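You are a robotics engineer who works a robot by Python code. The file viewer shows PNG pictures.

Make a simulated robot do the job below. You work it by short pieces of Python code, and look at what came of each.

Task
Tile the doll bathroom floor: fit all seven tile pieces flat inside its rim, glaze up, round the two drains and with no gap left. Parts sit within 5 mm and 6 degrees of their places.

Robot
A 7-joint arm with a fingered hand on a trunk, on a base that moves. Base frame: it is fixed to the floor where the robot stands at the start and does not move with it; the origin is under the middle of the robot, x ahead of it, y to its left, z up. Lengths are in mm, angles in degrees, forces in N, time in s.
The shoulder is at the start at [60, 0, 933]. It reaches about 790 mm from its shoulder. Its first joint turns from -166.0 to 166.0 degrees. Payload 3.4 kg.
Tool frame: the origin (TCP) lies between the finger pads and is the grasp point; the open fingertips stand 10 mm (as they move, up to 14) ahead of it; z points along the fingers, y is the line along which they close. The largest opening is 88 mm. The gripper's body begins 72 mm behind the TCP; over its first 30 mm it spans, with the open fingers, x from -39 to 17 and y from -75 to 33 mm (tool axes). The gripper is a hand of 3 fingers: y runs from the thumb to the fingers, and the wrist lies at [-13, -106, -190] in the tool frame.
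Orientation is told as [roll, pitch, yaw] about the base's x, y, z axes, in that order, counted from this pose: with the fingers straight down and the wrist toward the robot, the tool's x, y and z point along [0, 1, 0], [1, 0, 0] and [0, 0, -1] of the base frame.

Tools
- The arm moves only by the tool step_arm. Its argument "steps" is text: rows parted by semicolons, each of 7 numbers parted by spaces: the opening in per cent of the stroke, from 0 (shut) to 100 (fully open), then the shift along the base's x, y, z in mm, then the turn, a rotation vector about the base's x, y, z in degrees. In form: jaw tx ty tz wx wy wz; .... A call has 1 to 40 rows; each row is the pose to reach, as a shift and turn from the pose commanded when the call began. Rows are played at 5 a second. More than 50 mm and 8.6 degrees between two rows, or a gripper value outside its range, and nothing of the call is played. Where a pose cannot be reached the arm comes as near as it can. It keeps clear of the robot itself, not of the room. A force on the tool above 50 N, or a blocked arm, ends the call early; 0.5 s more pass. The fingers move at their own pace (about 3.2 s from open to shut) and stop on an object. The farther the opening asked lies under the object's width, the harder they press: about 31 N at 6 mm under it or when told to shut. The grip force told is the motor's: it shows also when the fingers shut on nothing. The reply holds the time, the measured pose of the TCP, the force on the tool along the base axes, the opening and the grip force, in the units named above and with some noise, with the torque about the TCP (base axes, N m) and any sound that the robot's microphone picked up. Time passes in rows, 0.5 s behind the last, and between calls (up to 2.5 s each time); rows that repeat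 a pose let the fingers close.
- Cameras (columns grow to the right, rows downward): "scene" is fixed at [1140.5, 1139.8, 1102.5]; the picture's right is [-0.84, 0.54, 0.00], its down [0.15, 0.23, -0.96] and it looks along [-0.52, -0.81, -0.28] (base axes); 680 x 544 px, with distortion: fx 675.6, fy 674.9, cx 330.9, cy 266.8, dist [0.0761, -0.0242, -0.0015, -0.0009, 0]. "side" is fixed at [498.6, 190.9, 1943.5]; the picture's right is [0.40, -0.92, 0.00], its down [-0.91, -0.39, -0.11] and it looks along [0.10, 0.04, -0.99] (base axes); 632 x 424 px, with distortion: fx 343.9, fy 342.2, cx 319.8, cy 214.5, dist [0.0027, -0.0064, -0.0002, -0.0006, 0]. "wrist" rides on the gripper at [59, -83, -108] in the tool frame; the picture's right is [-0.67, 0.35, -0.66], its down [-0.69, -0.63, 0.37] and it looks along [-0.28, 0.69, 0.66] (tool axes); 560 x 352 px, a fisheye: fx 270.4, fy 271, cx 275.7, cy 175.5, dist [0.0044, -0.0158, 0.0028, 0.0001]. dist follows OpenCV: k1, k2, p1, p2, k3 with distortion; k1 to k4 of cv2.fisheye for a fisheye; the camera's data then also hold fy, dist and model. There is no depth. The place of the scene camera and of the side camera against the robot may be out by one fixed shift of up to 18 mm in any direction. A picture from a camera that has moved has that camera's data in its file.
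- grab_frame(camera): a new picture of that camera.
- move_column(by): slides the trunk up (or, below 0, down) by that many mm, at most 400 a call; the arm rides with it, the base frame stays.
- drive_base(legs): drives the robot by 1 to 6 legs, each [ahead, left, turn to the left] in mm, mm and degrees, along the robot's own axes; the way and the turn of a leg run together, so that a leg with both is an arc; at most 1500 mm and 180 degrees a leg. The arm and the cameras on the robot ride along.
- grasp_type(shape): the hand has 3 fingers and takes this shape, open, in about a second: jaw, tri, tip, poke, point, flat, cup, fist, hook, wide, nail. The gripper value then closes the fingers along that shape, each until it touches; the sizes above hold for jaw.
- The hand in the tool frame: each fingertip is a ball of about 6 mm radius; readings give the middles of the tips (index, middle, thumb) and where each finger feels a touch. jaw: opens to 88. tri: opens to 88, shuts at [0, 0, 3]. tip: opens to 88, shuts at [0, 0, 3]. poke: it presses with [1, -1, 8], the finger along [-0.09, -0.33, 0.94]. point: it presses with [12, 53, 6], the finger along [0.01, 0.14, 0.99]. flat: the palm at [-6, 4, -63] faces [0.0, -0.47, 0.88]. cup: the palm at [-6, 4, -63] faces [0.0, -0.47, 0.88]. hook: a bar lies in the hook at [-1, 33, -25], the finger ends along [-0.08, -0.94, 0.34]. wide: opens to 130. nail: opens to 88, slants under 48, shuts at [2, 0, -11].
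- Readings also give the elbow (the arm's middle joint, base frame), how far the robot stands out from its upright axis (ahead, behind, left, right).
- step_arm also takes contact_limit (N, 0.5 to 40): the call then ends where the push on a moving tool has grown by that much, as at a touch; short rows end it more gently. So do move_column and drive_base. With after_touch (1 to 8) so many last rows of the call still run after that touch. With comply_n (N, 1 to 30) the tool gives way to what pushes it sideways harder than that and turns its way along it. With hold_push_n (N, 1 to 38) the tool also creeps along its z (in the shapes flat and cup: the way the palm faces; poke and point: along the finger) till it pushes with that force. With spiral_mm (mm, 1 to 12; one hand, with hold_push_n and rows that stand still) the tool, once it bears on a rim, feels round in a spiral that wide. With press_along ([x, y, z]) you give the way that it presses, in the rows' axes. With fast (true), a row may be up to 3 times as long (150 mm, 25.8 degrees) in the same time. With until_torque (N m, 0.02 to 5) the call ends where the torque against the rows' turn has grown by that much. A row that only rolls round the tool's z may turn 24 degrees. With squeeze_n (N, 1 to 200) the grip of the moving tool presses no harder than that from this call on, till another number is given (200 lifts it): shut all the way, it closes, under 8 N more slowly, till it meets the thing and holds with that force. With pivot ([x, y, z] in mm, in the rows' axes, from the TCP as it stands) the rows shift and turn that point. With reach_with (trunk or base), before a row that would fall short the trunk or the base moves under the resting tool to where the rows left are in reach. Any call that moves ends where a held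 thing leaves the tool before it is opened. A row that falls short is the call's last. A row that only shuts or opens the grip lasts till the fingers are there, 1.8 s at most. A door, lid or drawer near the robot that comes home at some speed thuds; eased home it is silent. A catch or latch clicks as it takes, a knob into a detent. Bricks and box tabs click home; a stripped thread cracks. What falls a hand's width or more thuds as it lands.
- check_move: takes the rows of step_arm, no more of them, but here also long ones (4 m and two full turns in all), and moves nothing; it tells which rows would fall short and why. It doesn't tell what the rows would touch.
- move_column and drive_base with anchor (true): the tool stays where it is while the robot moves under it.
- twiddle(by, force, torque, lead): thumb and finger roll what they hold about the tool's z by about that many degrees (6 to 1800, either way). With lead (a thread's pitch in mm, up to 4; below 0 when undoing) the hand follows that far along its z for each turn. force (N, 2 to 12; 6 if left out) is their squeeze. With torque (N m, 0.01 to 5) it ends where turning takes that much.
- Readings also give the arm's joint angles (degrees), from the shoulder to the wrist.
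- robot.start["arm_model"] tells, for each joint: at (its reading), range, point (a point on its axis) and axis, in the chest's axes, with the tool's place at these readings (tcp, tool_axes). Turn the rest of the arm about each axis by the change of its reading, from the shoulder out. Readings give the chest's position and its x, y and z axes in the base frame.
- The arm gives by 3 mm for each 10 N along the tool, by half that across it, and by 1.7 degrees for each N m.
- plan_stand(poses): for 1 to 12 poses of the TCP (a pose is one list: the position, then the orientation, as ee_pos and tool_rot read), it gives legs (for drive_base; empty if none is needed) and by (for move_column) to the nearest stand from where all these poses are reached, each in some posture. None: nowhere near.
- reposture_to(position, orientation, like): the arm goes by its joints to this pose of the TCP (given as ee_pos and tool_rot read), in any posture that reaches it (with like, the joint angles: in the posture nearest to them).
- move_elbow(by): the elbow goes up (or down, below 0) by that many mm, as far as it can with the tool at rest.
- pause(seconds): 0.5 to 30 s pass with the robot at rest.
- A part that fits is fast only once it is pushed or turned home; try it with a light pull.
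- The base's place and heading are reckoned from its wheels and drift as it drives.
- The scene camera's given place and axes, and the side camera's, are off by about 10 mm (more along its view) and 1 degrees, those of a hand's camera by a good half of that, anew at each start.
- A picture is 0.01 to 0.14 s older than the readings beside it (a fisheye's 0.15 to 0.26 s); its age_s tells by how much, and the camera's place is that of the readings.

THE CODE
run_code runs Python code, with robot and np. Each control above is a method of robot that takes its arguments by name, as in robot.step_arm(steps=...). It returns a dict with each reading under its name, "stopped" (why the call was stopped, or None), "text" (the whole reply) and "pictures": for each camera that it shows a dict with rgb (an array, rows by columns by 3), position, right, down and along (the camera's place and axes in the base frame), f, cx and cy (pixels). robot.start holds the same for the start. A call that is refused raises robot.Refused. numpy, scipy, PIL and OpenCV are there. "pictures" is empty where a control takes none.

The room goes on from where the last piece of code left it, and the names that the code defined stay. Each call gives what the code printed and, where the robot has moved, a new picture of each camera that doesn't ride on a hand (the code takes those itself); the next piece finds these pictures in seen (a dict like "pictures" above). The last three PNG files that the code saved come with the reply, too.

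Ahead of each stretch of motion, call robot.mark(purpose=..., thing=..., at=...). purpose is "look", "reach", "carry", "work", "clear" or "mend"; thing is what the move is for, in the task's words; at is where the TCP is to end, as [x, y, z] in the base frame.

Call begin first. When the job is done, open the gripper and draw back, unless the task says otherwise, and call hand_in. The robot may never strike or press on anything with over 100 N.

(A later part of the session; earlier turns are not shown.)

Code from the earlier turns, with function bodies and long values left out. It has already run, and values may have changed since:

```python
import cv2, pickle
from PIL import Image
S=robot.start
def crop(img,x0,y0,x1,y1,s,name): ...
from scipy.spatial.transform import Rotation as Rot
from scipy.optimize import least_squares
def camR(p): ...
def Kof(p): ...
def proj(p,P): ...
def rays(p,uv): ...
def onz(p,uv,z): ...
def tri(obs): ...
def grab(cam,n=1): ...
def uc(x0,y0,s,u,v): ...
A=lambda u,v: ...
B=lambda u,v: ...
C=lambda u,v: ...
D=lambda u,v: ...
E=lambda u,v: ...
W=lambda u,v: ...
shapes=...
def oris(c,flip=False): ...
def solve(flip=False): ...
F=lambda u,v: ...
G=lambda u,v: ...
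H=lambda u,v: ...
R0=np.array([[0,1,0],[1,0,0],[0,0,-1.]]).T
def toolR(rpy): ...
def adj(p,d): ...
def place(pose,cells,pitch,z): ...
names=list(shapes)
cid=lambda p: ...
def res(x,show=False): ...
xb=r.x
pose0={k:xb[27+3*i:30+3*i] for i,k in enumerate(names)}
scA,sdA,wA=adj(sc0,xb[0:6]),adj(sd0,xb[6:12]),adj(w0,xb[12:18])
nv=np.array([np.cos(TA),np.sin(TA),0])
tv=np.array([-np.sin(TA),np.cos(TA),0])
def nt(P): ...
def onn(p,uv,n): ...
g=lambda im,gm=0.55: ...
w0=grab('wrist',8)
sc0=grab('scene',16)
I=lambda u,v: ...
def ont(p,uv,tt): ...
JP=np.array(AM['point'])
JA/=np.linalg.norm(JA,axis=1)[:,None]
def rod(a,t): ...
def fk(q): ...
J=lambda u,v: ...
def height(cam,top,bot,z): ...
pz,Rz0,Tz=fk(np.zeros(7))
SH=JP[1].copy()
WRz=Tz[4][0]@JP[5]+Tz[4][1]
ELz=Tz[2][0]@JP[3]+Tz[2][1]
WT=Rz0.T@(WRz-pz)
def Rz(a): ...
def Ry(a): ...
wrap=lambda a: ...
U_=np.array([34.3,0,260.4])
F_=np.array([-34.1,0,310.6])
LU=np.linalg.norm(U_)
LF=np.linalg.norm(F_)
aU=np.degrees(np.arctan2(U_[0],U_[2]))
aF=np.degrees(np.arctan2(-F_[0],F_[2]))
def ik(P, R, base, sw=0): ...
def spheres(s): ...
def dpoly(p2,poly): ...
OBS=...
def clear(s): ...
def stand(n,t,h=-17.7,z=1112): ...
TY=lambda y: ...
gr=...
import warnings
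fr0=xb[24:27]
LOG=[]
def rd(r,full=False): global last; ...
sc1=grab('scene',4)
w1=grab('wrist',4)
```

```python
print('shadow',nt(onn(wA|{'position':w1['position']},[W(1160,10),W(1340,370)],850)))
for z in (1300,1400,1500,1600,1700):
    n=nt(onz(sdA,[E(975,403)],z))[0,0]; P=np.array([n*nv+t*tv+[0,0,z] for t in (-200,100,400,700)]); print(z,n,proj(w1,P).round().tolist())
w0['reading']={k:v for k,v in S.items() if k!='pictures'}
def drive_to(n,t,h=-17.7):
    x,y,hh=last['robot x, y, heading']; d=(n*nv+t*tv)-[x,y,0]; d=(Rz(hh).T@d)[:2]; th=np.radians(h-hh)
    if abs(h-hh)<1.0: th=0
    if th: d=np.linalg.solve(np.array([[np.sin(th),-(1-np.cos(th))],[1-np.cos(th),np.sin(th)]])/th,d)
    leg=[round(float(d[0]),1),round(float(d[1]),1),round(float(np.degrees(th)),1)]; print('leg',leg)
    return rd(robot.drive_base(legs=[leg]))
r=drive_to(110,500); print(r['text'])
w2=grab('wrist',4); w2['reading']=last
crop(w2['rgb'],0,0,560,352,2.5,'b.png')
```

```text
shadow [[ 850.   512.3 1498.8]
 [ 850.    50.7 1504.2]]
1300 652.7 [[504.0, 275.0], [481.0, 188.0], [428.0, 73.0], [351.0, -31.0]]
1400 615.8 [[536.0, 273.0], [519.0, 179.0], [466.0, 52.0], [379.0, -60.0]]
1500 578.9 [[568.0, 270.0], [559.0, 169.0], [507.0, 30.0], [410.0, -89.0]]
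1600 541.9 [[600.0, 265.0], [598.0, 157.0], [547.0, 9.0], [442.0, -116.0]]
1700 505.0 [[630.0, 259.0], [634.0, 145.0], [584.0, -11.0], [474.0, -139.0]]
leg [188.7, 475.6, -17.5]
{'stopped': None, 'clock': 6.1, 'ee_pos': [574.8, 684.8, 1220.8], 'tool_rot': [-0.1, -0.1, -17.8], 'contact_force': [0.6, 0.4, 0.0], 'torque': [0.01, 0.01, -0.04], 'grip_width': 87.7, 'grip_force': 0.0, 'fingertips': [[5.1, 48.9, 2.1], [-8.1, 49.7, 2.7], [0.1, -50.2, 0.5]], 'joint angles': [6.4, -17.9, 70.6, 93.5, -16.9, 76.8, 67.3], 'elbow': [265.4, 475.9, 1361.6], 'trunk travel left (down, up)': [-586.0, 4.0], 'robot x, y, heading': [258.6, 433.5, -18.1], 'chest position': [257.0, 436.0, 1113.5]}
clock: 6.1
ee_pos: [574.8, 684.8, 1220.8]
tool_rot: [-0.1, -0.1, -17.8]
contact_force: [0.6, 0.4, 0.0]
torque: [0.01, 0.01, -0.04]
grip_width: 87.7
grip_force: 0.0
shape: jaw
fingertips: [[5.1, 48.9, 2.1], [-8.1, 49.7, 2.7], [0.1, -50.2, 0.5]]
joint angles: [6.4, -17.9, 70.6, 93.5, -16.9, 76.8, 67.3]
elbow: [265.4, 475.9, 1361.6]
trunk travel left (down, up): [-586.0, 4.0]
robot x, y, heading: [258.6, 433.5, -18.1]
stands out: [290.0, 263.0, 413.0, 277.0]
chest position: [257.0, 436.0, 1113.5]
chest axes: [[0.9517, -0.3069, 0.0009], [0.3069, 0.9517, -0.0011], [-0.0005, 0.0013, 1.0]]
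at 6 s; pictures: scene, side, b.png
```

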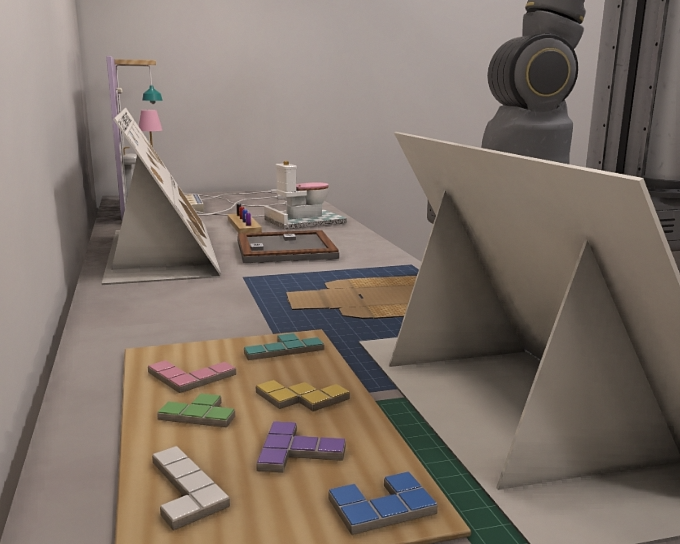

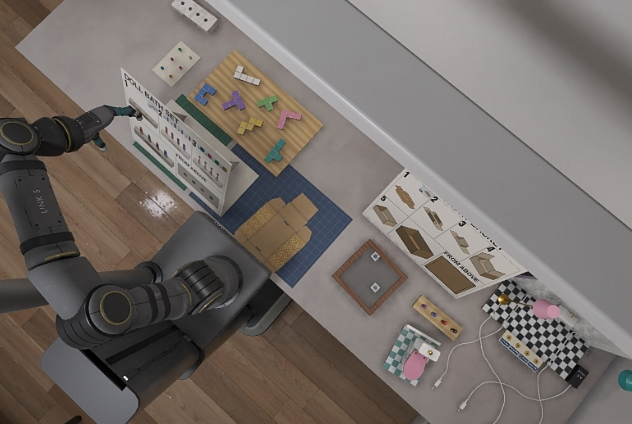

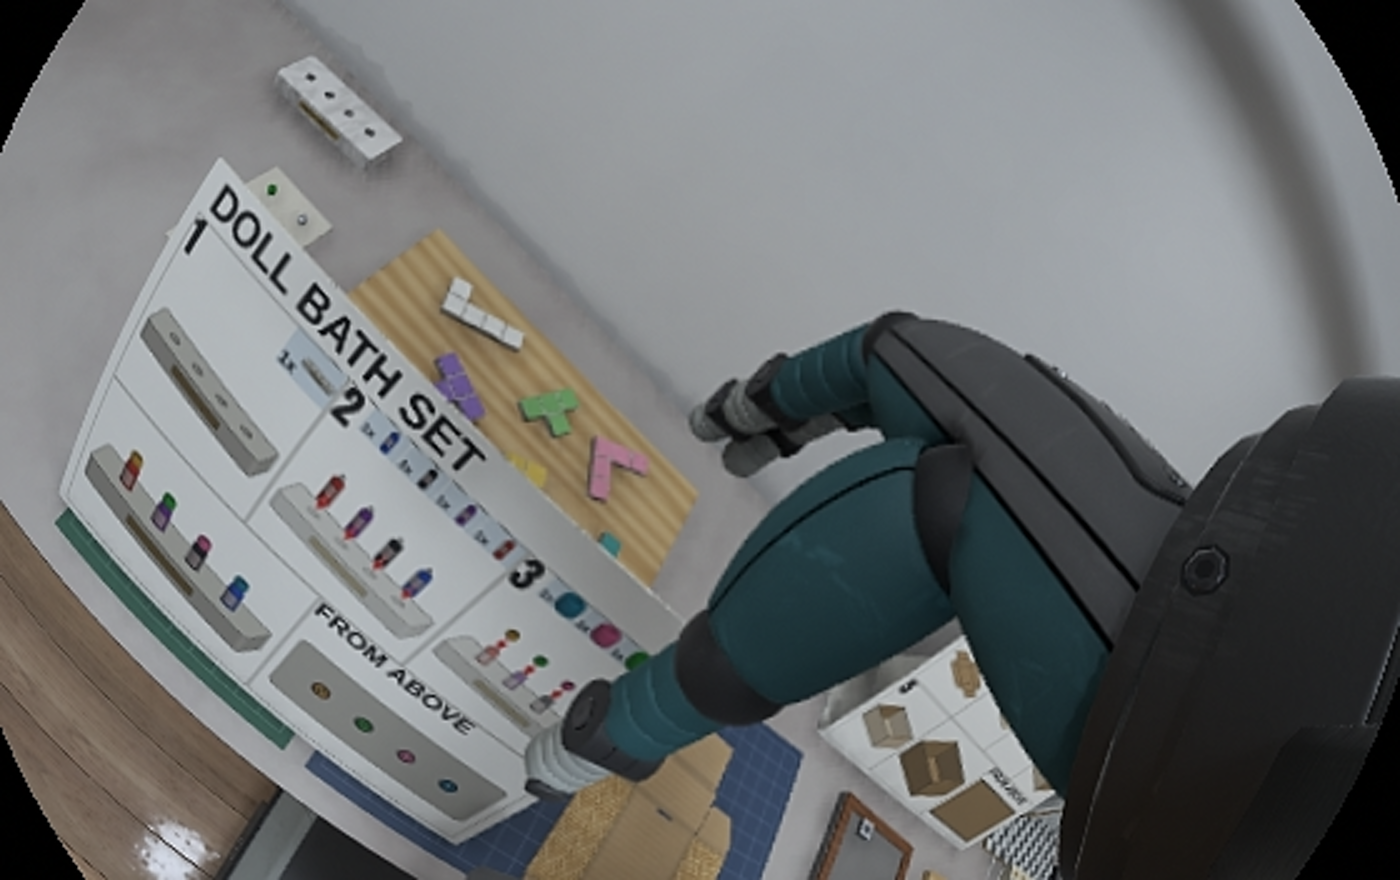

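```python
del OBS['shelf']
for i in range(4):
    p=robot.grab_frame(camera='wrist')['pictures']['wrist']; print(p['position'],p['along'],p['right'],p['age_s'])
for w in (w0,w1,w2):
    T=toolR(w['reading']['tool_rot']); print((w['position']-w['reading']['ee_pos'])@T,(camR(w)@T).round(4).tolist())
from scipy.interpolate import PchipInterpolator
def rows_through(way,step=30,dyaw=7,start=None,ease=True):
    # way: list of (x,y,z,yaw,jaw) absolute; smooth path, eased at both ends
    s=np.array(start if start is not None else list(last['ee_pos'])+[last['tool_rot'][2],JAW],float)
    Wp=np.vstack([s,np.array(way,float)]); 
    d=np.maximum(np.linalg.norm(np.diff(Wp[:,:3],axis=0),axis=1)/step,np.abs(np.diff(Wp[:,3]))/dyaw)+1e-3
    u=np.r_[0,np.cumsum(d)]; f=PchipInterpolator(u,Wp); uu=np.linspace(0,u[-1],400); Q=f(uu)
    dd=np.r_[0,np.cumsum(np.maximum(np.linalg.norm(np.diff(Q[:,:3],axis=0),axis=1)/step,np.abs(np.diff(Q[:,3]))/dyaw)+1e-9)]
    n=int(np.ceil(dd[-1]))+2; v=np.minimum(1,np.minimum(np.arange(1,n+1),np.arange(n,0,-1))/3); a=np.cumsum(v)/v.sum()*dd[-1]
    Q=f(np.interp(a,dd,uu))
    return '; '.join(f"{q[4]:.1f} {q[0]-s[0]:.2f} {q[1]-s[1]:.2f} {q[2]-s[2]:.2f} 0 0 {q[3]-s[3]:.2f}" for q in Q),Q
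JAW=100
NT=lambda n,t,z:list(n*nv+t*tv+[0,0,z])
def cur_base(): 
    c=last['chest position']; a=last['chest axes'][0]; return (c[0],c[1],np.degrees(np.arctan2(a[1],a[0])),c[2])
def audit(Q,base=None,sw=0,every=2):
    base=base or cur_base()
    for q in list(Q[::every])+[Q[-1]]:
        s=ik(q[:3],TY(q[3]),base,sw)
        print(nt(q[:3])[0],round(q[3]),None if s is None else (round(s['D']),clear(s),s['q'].round().tolist()))
Pv=place(pose0['V'],[(1.15,0)],24,793)[0]
st,Q=rows_through([NT(520,760,1130)+[-5,75],list(Pv+[-25,0,160])+[6,55],list(Pv+[0,0,70])+[8.1,50]],step=35)
audit(Q); print(robot.check_move(steps=st)['text'])
```

```text
[ 514.   766.6 1328.6] [ 0.5742 -0.487  -0.6582] [ 0.1255 -0.742   0.6586] 0.184
[ 514.   766.6 1328.6] [ 0.5742 -0.487  -0.6582] [ 0.1255 -0.742   0.6586] 0.184
[ 514.   766.6 1328.6] [ 0.5742 -0.487  -0.6582] [ 0.1255 -0.742   0.6586] 0.184
[ 514.   766.6 1328.6] [ 0.5742 -0.487  -0.6582] [ 0.1255 -0.742   0.6586] 0.184
[  57.71002009  -82.4        -108.9008888 ] [[-0.6696, 0.3482, -0.656], [-0.6856, -0.6294, 0.3657], [-0.2856, 0.6946, 0.6602]]
[  59.91185706  -83.31207549 -107.85030116] [[-0.6698, 0.3477, -0.6561], [-0.6851, -0.6302, 0.3655], [-0.2864, 0.6943, 0.6603]]
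[  59.10942084  -82.70707037 -108.04784532] [[-0.6693, 0.3475, -0.6568], [-0.6854, -0.6301, 0.365], [-0.287, 0.6944, 0.6599]]
[ 349.2  823.1 1217.4] -17 (437, (186, 'easel', 27), [102.0, 5.0, 180.0, 95.0, -36.0, 82.0, 80.0])
[ 397.7  803.6 1198.1] -14 (417, (159, 'easel', 27), [112.0, 7.0, 180.0, 101.0, -35.0, 71.0, 71.0])
[ 454.5  782.  1170.1] -9 (401, (127, 'easel', 30), [124.0, 6.0, 180.0, 106.0, -32.0, 58.0, 59.0])
[ 509.5  763.2 1137. ] -6 (396, (112, 'easel', 30), [135.0, 2.0, -180.0, 107.0, -27.0, 46.0, 47.0])
[ 562.7  746.2 1100.1] -2 (401, (108, 'easel', 28), [-36.0, 5.0, 0.0, 106.0, -22.0, 36.0, 35.0])
[ 613.7  729.3 1060.2] 1 (417, (124, 'easel', 28), [-29.0, 15.0, -0.0, 101.0, -14.0, 28.0, 21.0])
[ 660.6  716.3 1014.5] 3 (439, (113, 'easel', 29), [-24.0, 26.0, 0.0, 94.0, -4.0, 23.0, 6.0])
[697.6 713.5 959.2] 6 (465, (98, 'wall', 27), [-21.0, 38.0, -0.0, 86.0, 5.0, 19.0, -6.0])
[717.7 719.7 895.8] 7 (486, (79, 'wall', 27), [-21.0, 50.0, 0.0, 79.0, 11.0, 14.0, -15.0])
[724.1 721.8 863. ] 8 (496, (72, 'wall', 27), [-21.0, 56.0, -0.0, 75.0, 15.0, 13.0, -19.0])
[724.1 721.8 863. ] 8 (496, (72, 'wall', 27), [-21.0, 56.0, -0.0, 75.0, 15.0, 13.0, -19.0])
every row is in reach
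fingertips at the last pose, as now bent (base frame): [[958.0, 477.0, 861.0], [961.0, 464.0, 860.0], [861.0, 458.0, 862.0]]
at 6 s; pictures: scene, side
```

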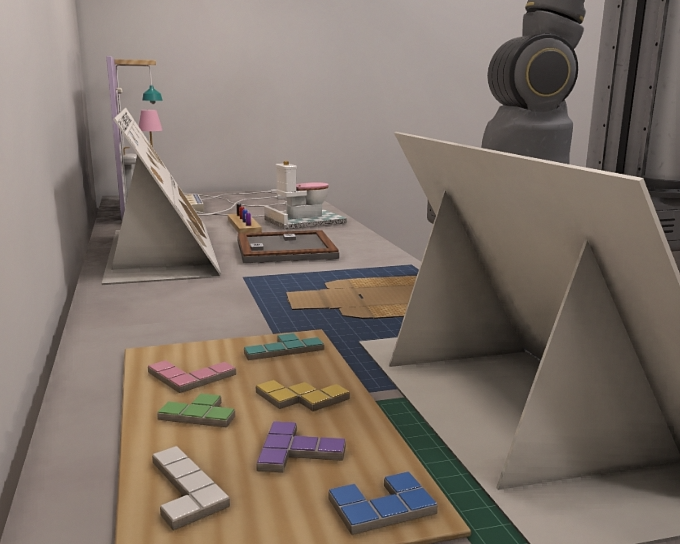

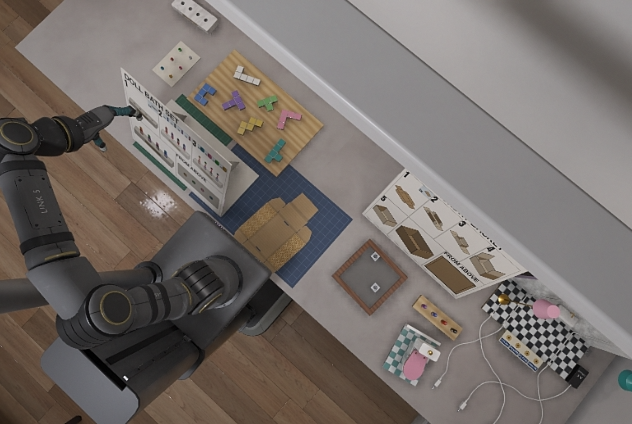

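```python
CT=np.array([59.,-83.,-108.]); u_,_,vt_=np.linalg.svd(sum(camR(w)@toolR(w['reading']['tool_rot']) for w in (w0,w1,w2))); CRt=u_@vt_
def toolpose(w):
    T=camR(w).T@CRt; return w['position']-T@CT,T
def rpy(T): return Rot.from_matrix(T@R0.T).as_euler('xyz',degrees=True)
def actual_clear():
    q=last['joint angles']; p,R,Ts=fk(q); c=np.array(last['chest position']); Rc=np.array(last['chest axes']).T
    Wd=lambda i,x:c+Rc@(Ts[i][0]@x+Ts[i][1]); w=Wd(4,JP[5])
    s=dict(sh=c+Rc@SH,el=Wd(2,JP[3]),w=w,fa=w-Rc@Ts[3][0]@JA[4]*260,P=c+Rc@p,R=Rc@R)
    u=(w-s['sh']); D_=np.linalg.norm(u); u/=D_; up=np.array([0,0,1.])-u[2]*u; up/=np.linalg.norm(up); e=s['el']-s['sh']
    sw=np.degrees(np.arctan2(e@np.cross(u,up),e@up)); return clear(s),round(sw,1),round(D_)
print(actual_clear(),w1['position'])
st,Q=rows_through([NT(520,760,1130)+[-5,75],list(Pv+[-25,0,160])+[6,55],list(Pv+[0,0,85])+[8.1,50]],step=35)
m=min(clear(ik(q[:3],TY(q[3]),cur_base(),sw))[0] for q in Q for sw in (-35,0,35)); print(m)
WV=[w0,w1,w2]
def wshot(n=6):
    w=grab('wrist',n); w['reading']=last; WV.append(w); p,T=toolpose(w); print('view',len(WV)-1,'tcp',p.round(2),rpy(T).round(2)); return w
if m>25:
    robot.mark(purpose='reach',thing='pink tile piece',at=[float(v) for v in Pv])
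    r=rd(robot.step_arm(steps=st)); JAW=50
    print(actual_clear())
    w=wshot(); crop(w['rgb'],0,0,560,352,2.5,'b.png'); sc3=grab('scene',8); sc3['w']=w
```

```text
((193, 'easel', 27), np.float64(-23.1), 443) [ 142.6  395.  1326.7]
72
{'stopped': None, 'clock': 11.1, 'ee_pos': [911.9, 465.3, 878.3], 'tool_rot': [-0.3, -0.1, 8.1], 'contact_force': [0.4, -0.2, 0.4], 'torque': [0.0, -0.05, 0.02], 'grip_width': 44.7, 'grip_force': 0.2, 'fingertips': [[5.2, 27.8, 2.6], [-8.7, 27.1, 2.5], [-0.5, -29.2, 1.0]], 'joint angles': [-0.6, 58.8, 31.0, 74.8, -54.7, 20.0, 30.5], 'elbow': [545.3, 360.6, 1222.3], "joints allow a turn about the tool's z of": [80.0, -60.0], 'trunk travel left (down, up)': [-586.0, 4.0], 'robot x, y, heading': [258.5, 433.4, -18.1], 'chest position': [257.5, 436.3, 1111.4]}
((69, 'wall', 27), np.float64(26.3), 496)
view 3 tcp [911.62 464.8  876.31] [-0.18  0.05  8.08]
at 11 s; pictures: scene, side, b.png
```

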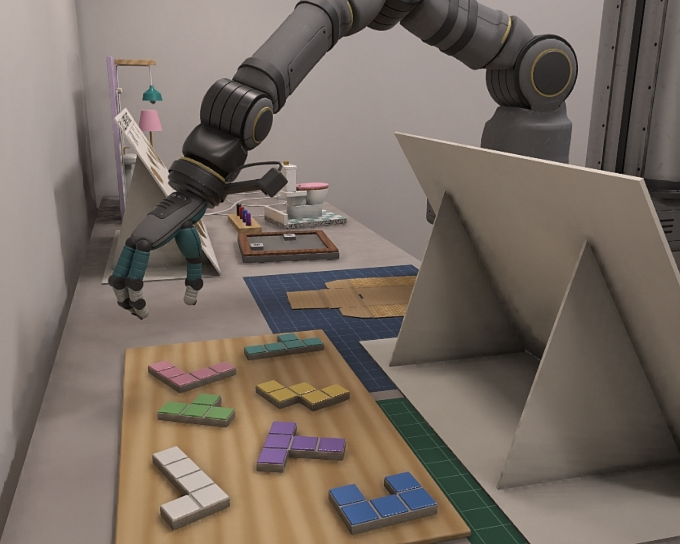

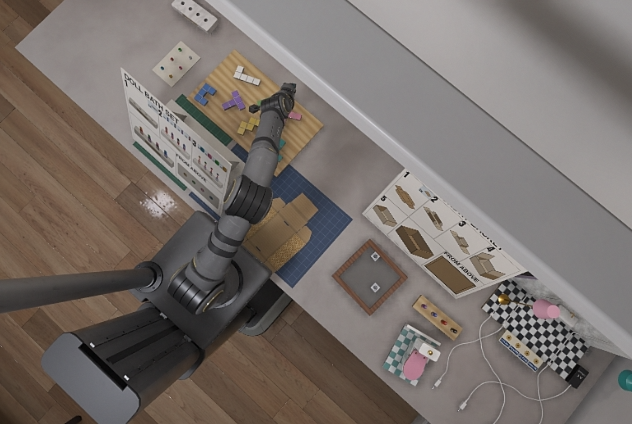

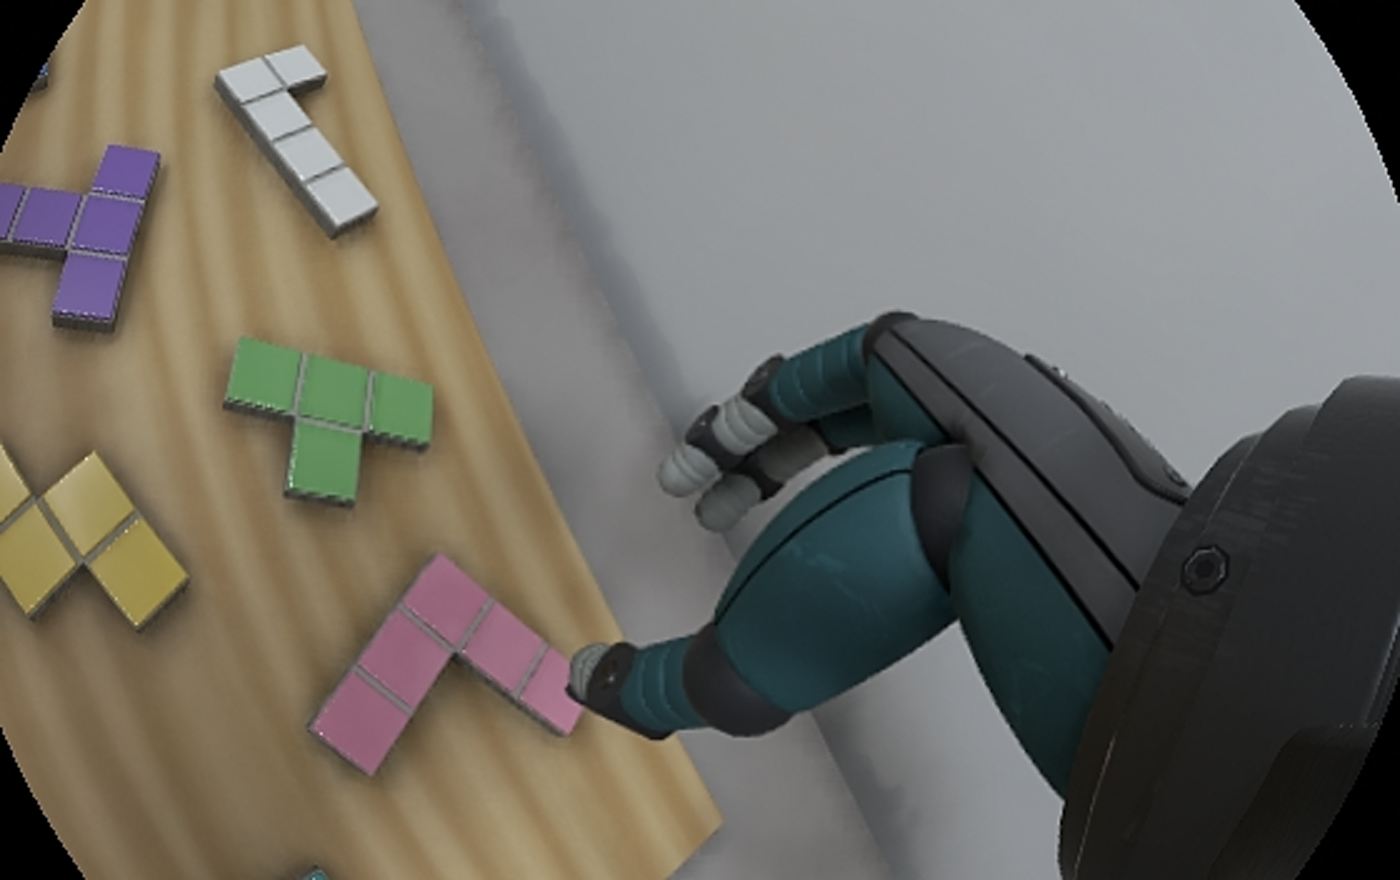

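```python
w=WV[3]
crop(w['rgb'],80,125,310,320,6,'a.png'); crop(sc3['rgb'],100,260,250,400,8,'b.png'); crop(w['rgb'],0,10,160,140,8,'c.png')
```

```text
at 11 s; pictures: a.png, b.png, c.png
```

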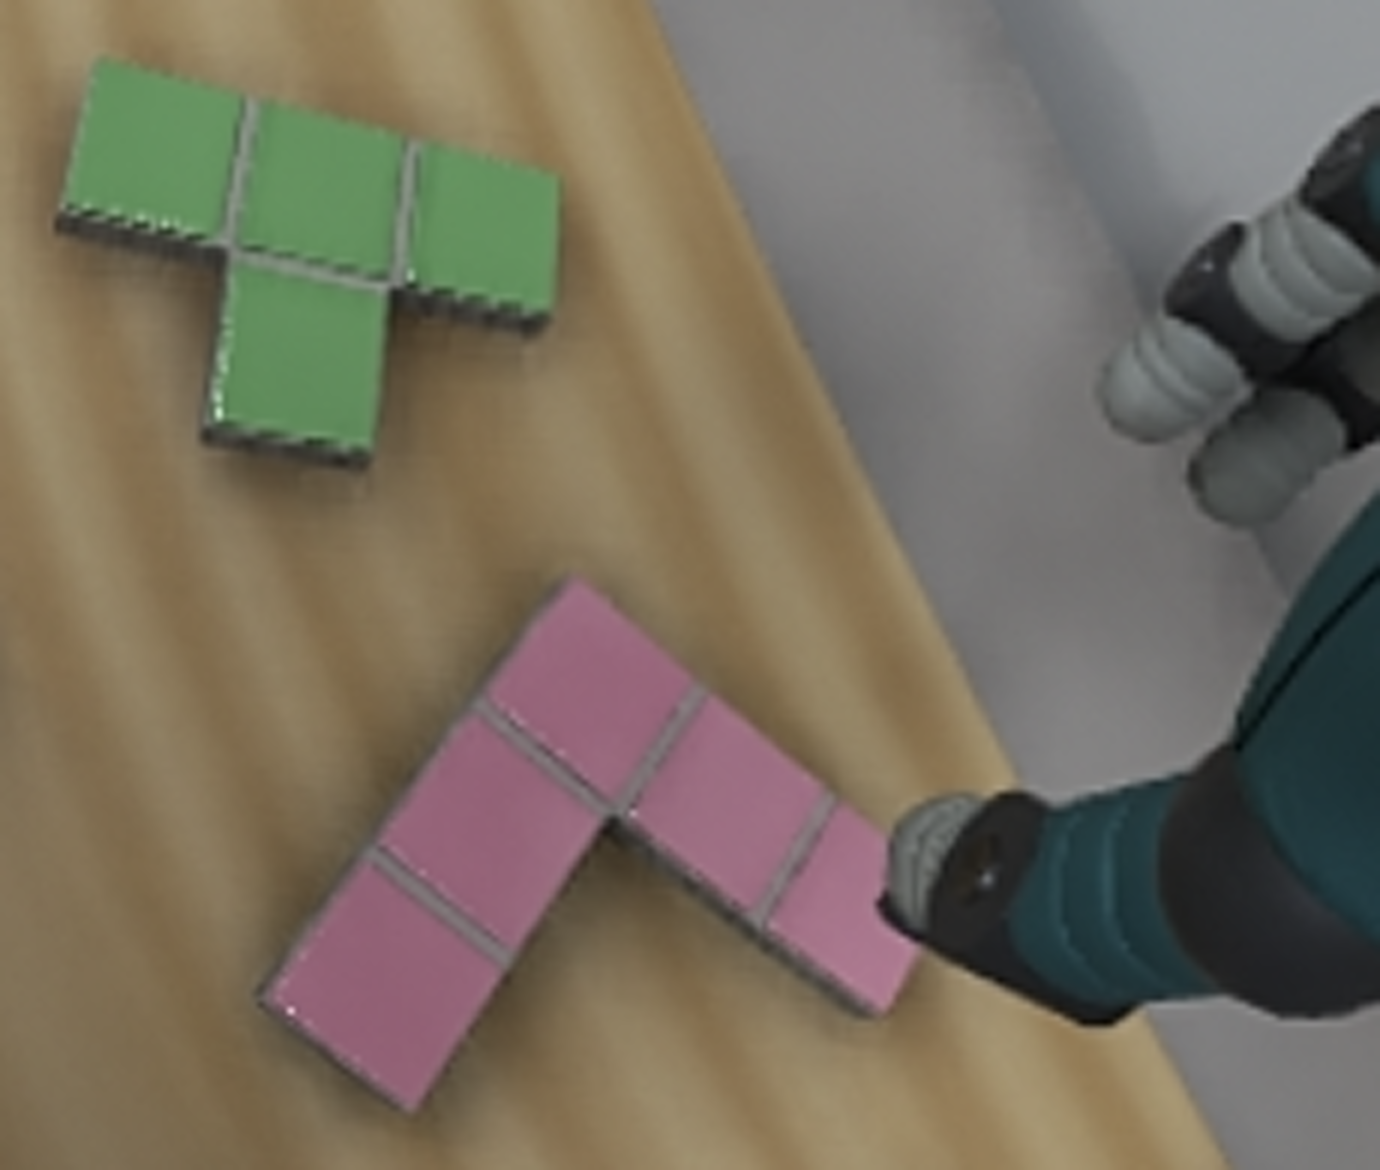

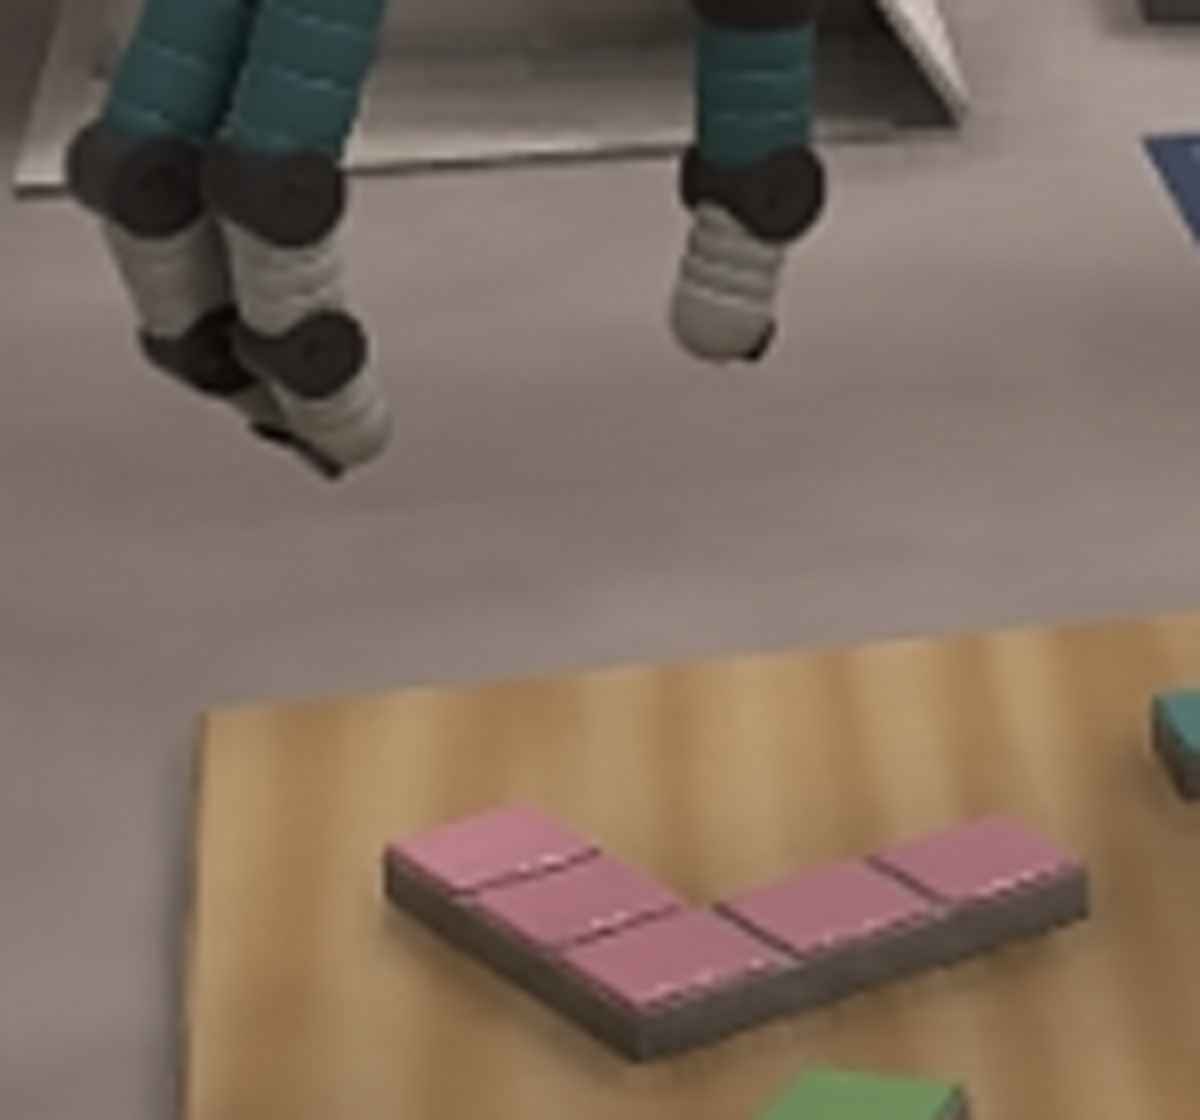

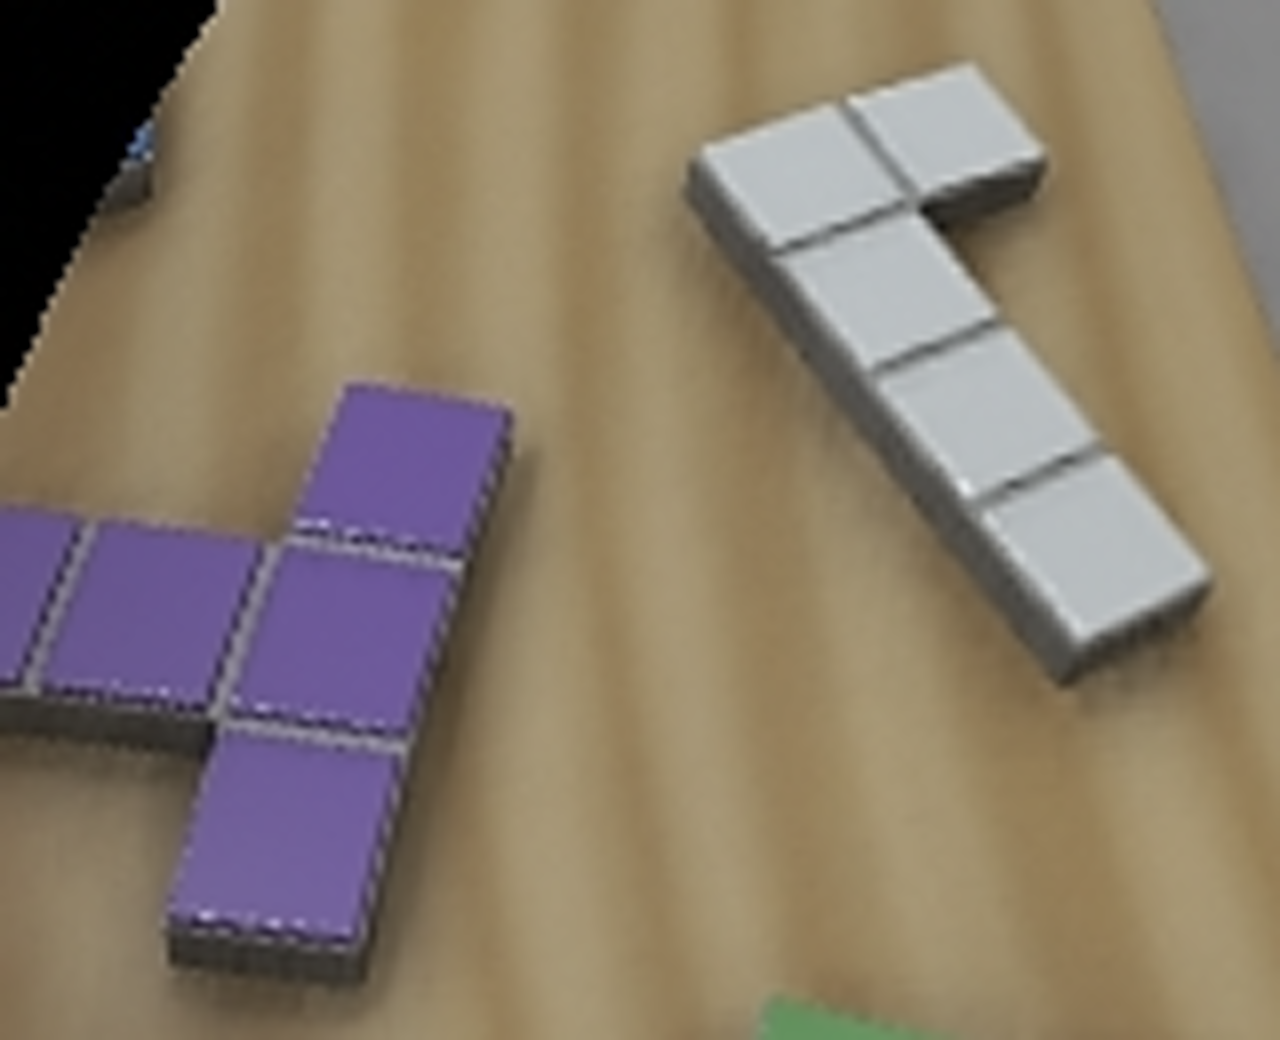

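```python
from scipy.ndimage import map_coordinates, gaussian_filter1d
PITCH=24.; GW=21.2
def pose2T(p,z): 
    return Rz(p[2]),np.array([p[0],p[1],z])
def tile_samples(k,ns=5,g=None):
    g=g or GW; out=[]
    for ci,(cx,cy) in enumerate(shapes[k]):
        c=np.array([cx,-cy,0.])
        for nrm in ([1,0,0],[-1,0,0],[0,1,0],[0,-1,0]):
            nrm=np.array(nrm,float); tg=np.array([-nrm[1],nrm[0],0])
            for s in np.linspace(-7.5,7.5,ns): out.append(np.r_[c*PITCH+nrm*g/2+tg*s,nrm,c@nrm,ci])
    return np.array(out)
def samp(img,uv): return np.stack([map_coordinates(img[...,c],[uv[...,1],uv[...,0]],order=1,mode='nearest') for c in range(3)],-1)
def find_edges(cam,img,Pw,Nw,rng=3.,ref=None,tol=.22,half=1.5,mind=14):
    # edge of a flat-coloured face, walking from inside to outside
    Tw=np.cross(Nw,[0,0,1.]); u0=proj(cam,Pw); ut=proj(cam,Pw+Tw)-u0; un=proj(cam,Pw+Nw)-u0
    nn=np.c_[-ut[:,1],ut[:,0]]; nn/=np.linalg.norm(nn,axis=1)[:,None]; sc=(nn*un).sum(1); nn*=np.sign(sc)[:,None]; sc=np.abs(sc)
    ss=np.arange(-rng-1.5,rng+2.01,.1); idx=[]; uv=[]
    prof=sum(samp(img,u0[:,None]+ss[None,:,None]*nn[:,None]+ut[:,None]*a) for a in np.linspace(-half,half,5))/5
    for i in range(len(Pw)):
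        if not(3<u0[i,0]<img.shape[1]-4 and 3<u0[i,1]<img.shape[0]-4): continue
        c0=prof[i,:8].mean(0)
        if ref is not None:
            rf=ref if np.ndim(ref)==1 else ref[i]
            if np.linalg.norm(c0/c0.sum()-rf/rf.sum())>.045 or abs(np.log(c0.sum()/rf.sum()))>tol*1.5: continue
        d=np.linalg.norm(prof[i]-c0,axis=1); j=np.argmax(d>mind)
        if d[j]<=mind or j<8: continue
        mx=d[j:j+15].max(); j2=np.argmax(d>mx/2)
        if j2<1 or abs(ss[j2])>rng: continue
        s=ss[j2-1]+.1*(mx/2-d[j2-1])/(d[j2]-d[j2-1]); idx.append(i); uv.append(u0[i]+s*nn[i])
    return np.array(idx,int),np.array(uv).reshape(-1,2),sc[idx]
def piece_edges(cam,img,k,R,t,rng=3.):
    sm=tile_samples(k); Pw=sm[:,:3]@R.T+t; Nw=sm[:,3:6]@R.T
    ui=proj(cam,Pw-Nw*6); ok=(ui[:,0]>2)&(ui[:,0]<img.shape[1]-3)&(ui[:,1]>2)&(ui[:,1]<img.shape[0]-3)
    if ok.sum()<15: return None
    cols=samp(img,ui[ok]); 
    if cam['model']=='fisheye' and k in COL:
        good=np.linalg.norm(cols/cols.sum(1)[:,None]-COL[k]/COL[k].sum(),axis=1)<.06; good&=cols.sum(1)>.62*COL[k].sum()
        if good.sum()<10: return None
        cols=cols[good]
    ref=np.median(cols,0)
    idx,uv,sc=find_edges(cam,img,Pw,Nw,rng,ref)
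    if len(idx)<8: return None
    return dict(k=k,sm=sm[idx],uv=uv,sc=sc,rc=rays(cam,uv)@camR(cam).T,ref=ref)
COL={}
def edge_res(e,cam,R,t,pitch=None,g=None):
    r=e['rc']@np.array([cam['right'],cam['down'],cam['along']])@R; o=(cam['position']-t)@R
    X=o+r*(-o[2]/r[:,2])[:,None]
    return ((X*e['sm'][:,3:6]).sum(1)-e['sm'][:,6]*(pitch or PITCH)-(g or GW)/2)*e['sc']
def overlay(cam,img,items,box,s,name,edges=()):
    x0,y0,x1,y1=box; im=cv2.resize(img[y0:y1,x0:x1],None,fx=s,fy=s,interpolation=cv2.INTER_CUBIC).copy()
    for poly,col in items:
        Pp=np.concatenate([np.linspace(a,b,8) for a,b in zip(poly,np.roll(poly,-1,0))])
        cv2.polylines(im,[(((proj(cam,Pp)-[x0,y0]+.5)*s-.5)*16).astype(np.int32)],True,col,1,cv2.LINE_AA,4)
    for e in edges:
        for u in e['uv']: cv2.circle(im,tuple(((u-[x0,y0]+.5)*s).astype(int)),2,(255,255,0),-1)
    Image.fromarray(im).save(name)
def tile_polys(k,R,t,col=(255,0,0),g=None):
    g=g or GW
    return [((np.array([cx*PITCH,-cy*PITCH,0])+np.array([[-1,-1,0],[1,-1,0],[1,1,0],[-1,1,0]])*g/2)@R.T+t,col) for cx,cy in shapes[k]]
K_=lambda u,v:uc(80,125,6,u,v); M_=lambda u,v:uc(100,260,8,u,v)
# rough pose of view 3 from cell centres
o3={'V':{0:W(447,600),1:W(503,648),3:W(403,657),4:W(361,722)},'t':{0:W(265,373),1:W(335,390),2:W(401,409),3:W(325,459)},'L':{0:W(250,78),3:W(341,198),4:W(296,65)},'T':{0:W(126,171),2:W(89,284),3:W(47,215)},'W':{0:W(137,570),1:W(87,505)}}
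P3=np.concatenate([place(pose0[k],[shapes[k][i] for i in o],24.28,791.5) for k,o in o3.items()]); U3=np.array([u for o in o3.values() for u in o.values()])
r=least_squares(lambda d:(proj(adj(WV[3],d),P3)-U3).ravel(),np.zeros(6)); print(r.x.round(2),np.abs(r.fun).max()); c3=adj(WV[3],r.x)
PITCH=24.28
E3=[piece_edges(c3,WV[3]['f32'],k,*pose2T(pose0[k],791.5)) for k in 'VtLTW']
Es=[piece_edges(scA,sc0['f32'],k,*pose2T(pose0[k],791.5),rng=1.6) for k in names]
for e in E3: COL[e['k']]=e['ref']
print(COL)
overlay(c3,WV[3]['rgb'],sum((tile_polys(k,*pose2T(pose0[k],791.5)) for k in 'VtLTW'),[]),(0,0,300,330),4,'a.png',E3)
overlay(scA,sc0['rgb'],sum((tile_polys(k,*pose2T(pose0[k],791.5)) for k in names),[]),(140,320,450,540),5,'b.png',Es)
```

```text
[-3.71 -8.85 -6.04 -0.66  0.01  0.27] 0.8936478331127091
{'V': array([151.55193, 102.38016, 122.6673 ], dtype=float32), 't': array([ 99.61772 , 145.53098 ,  94.604675], dtype=float32), 'L': array([185.33536, 190.86797, 193.43872], dtype=float32), 'T': array([108.38402,  88.44775, 153.26651], dtype=float32), 'W': array([158.3664 , 143.82727,  85.96864], dtype=float32)}
at 11 s; pictures: a.png, b.png
```

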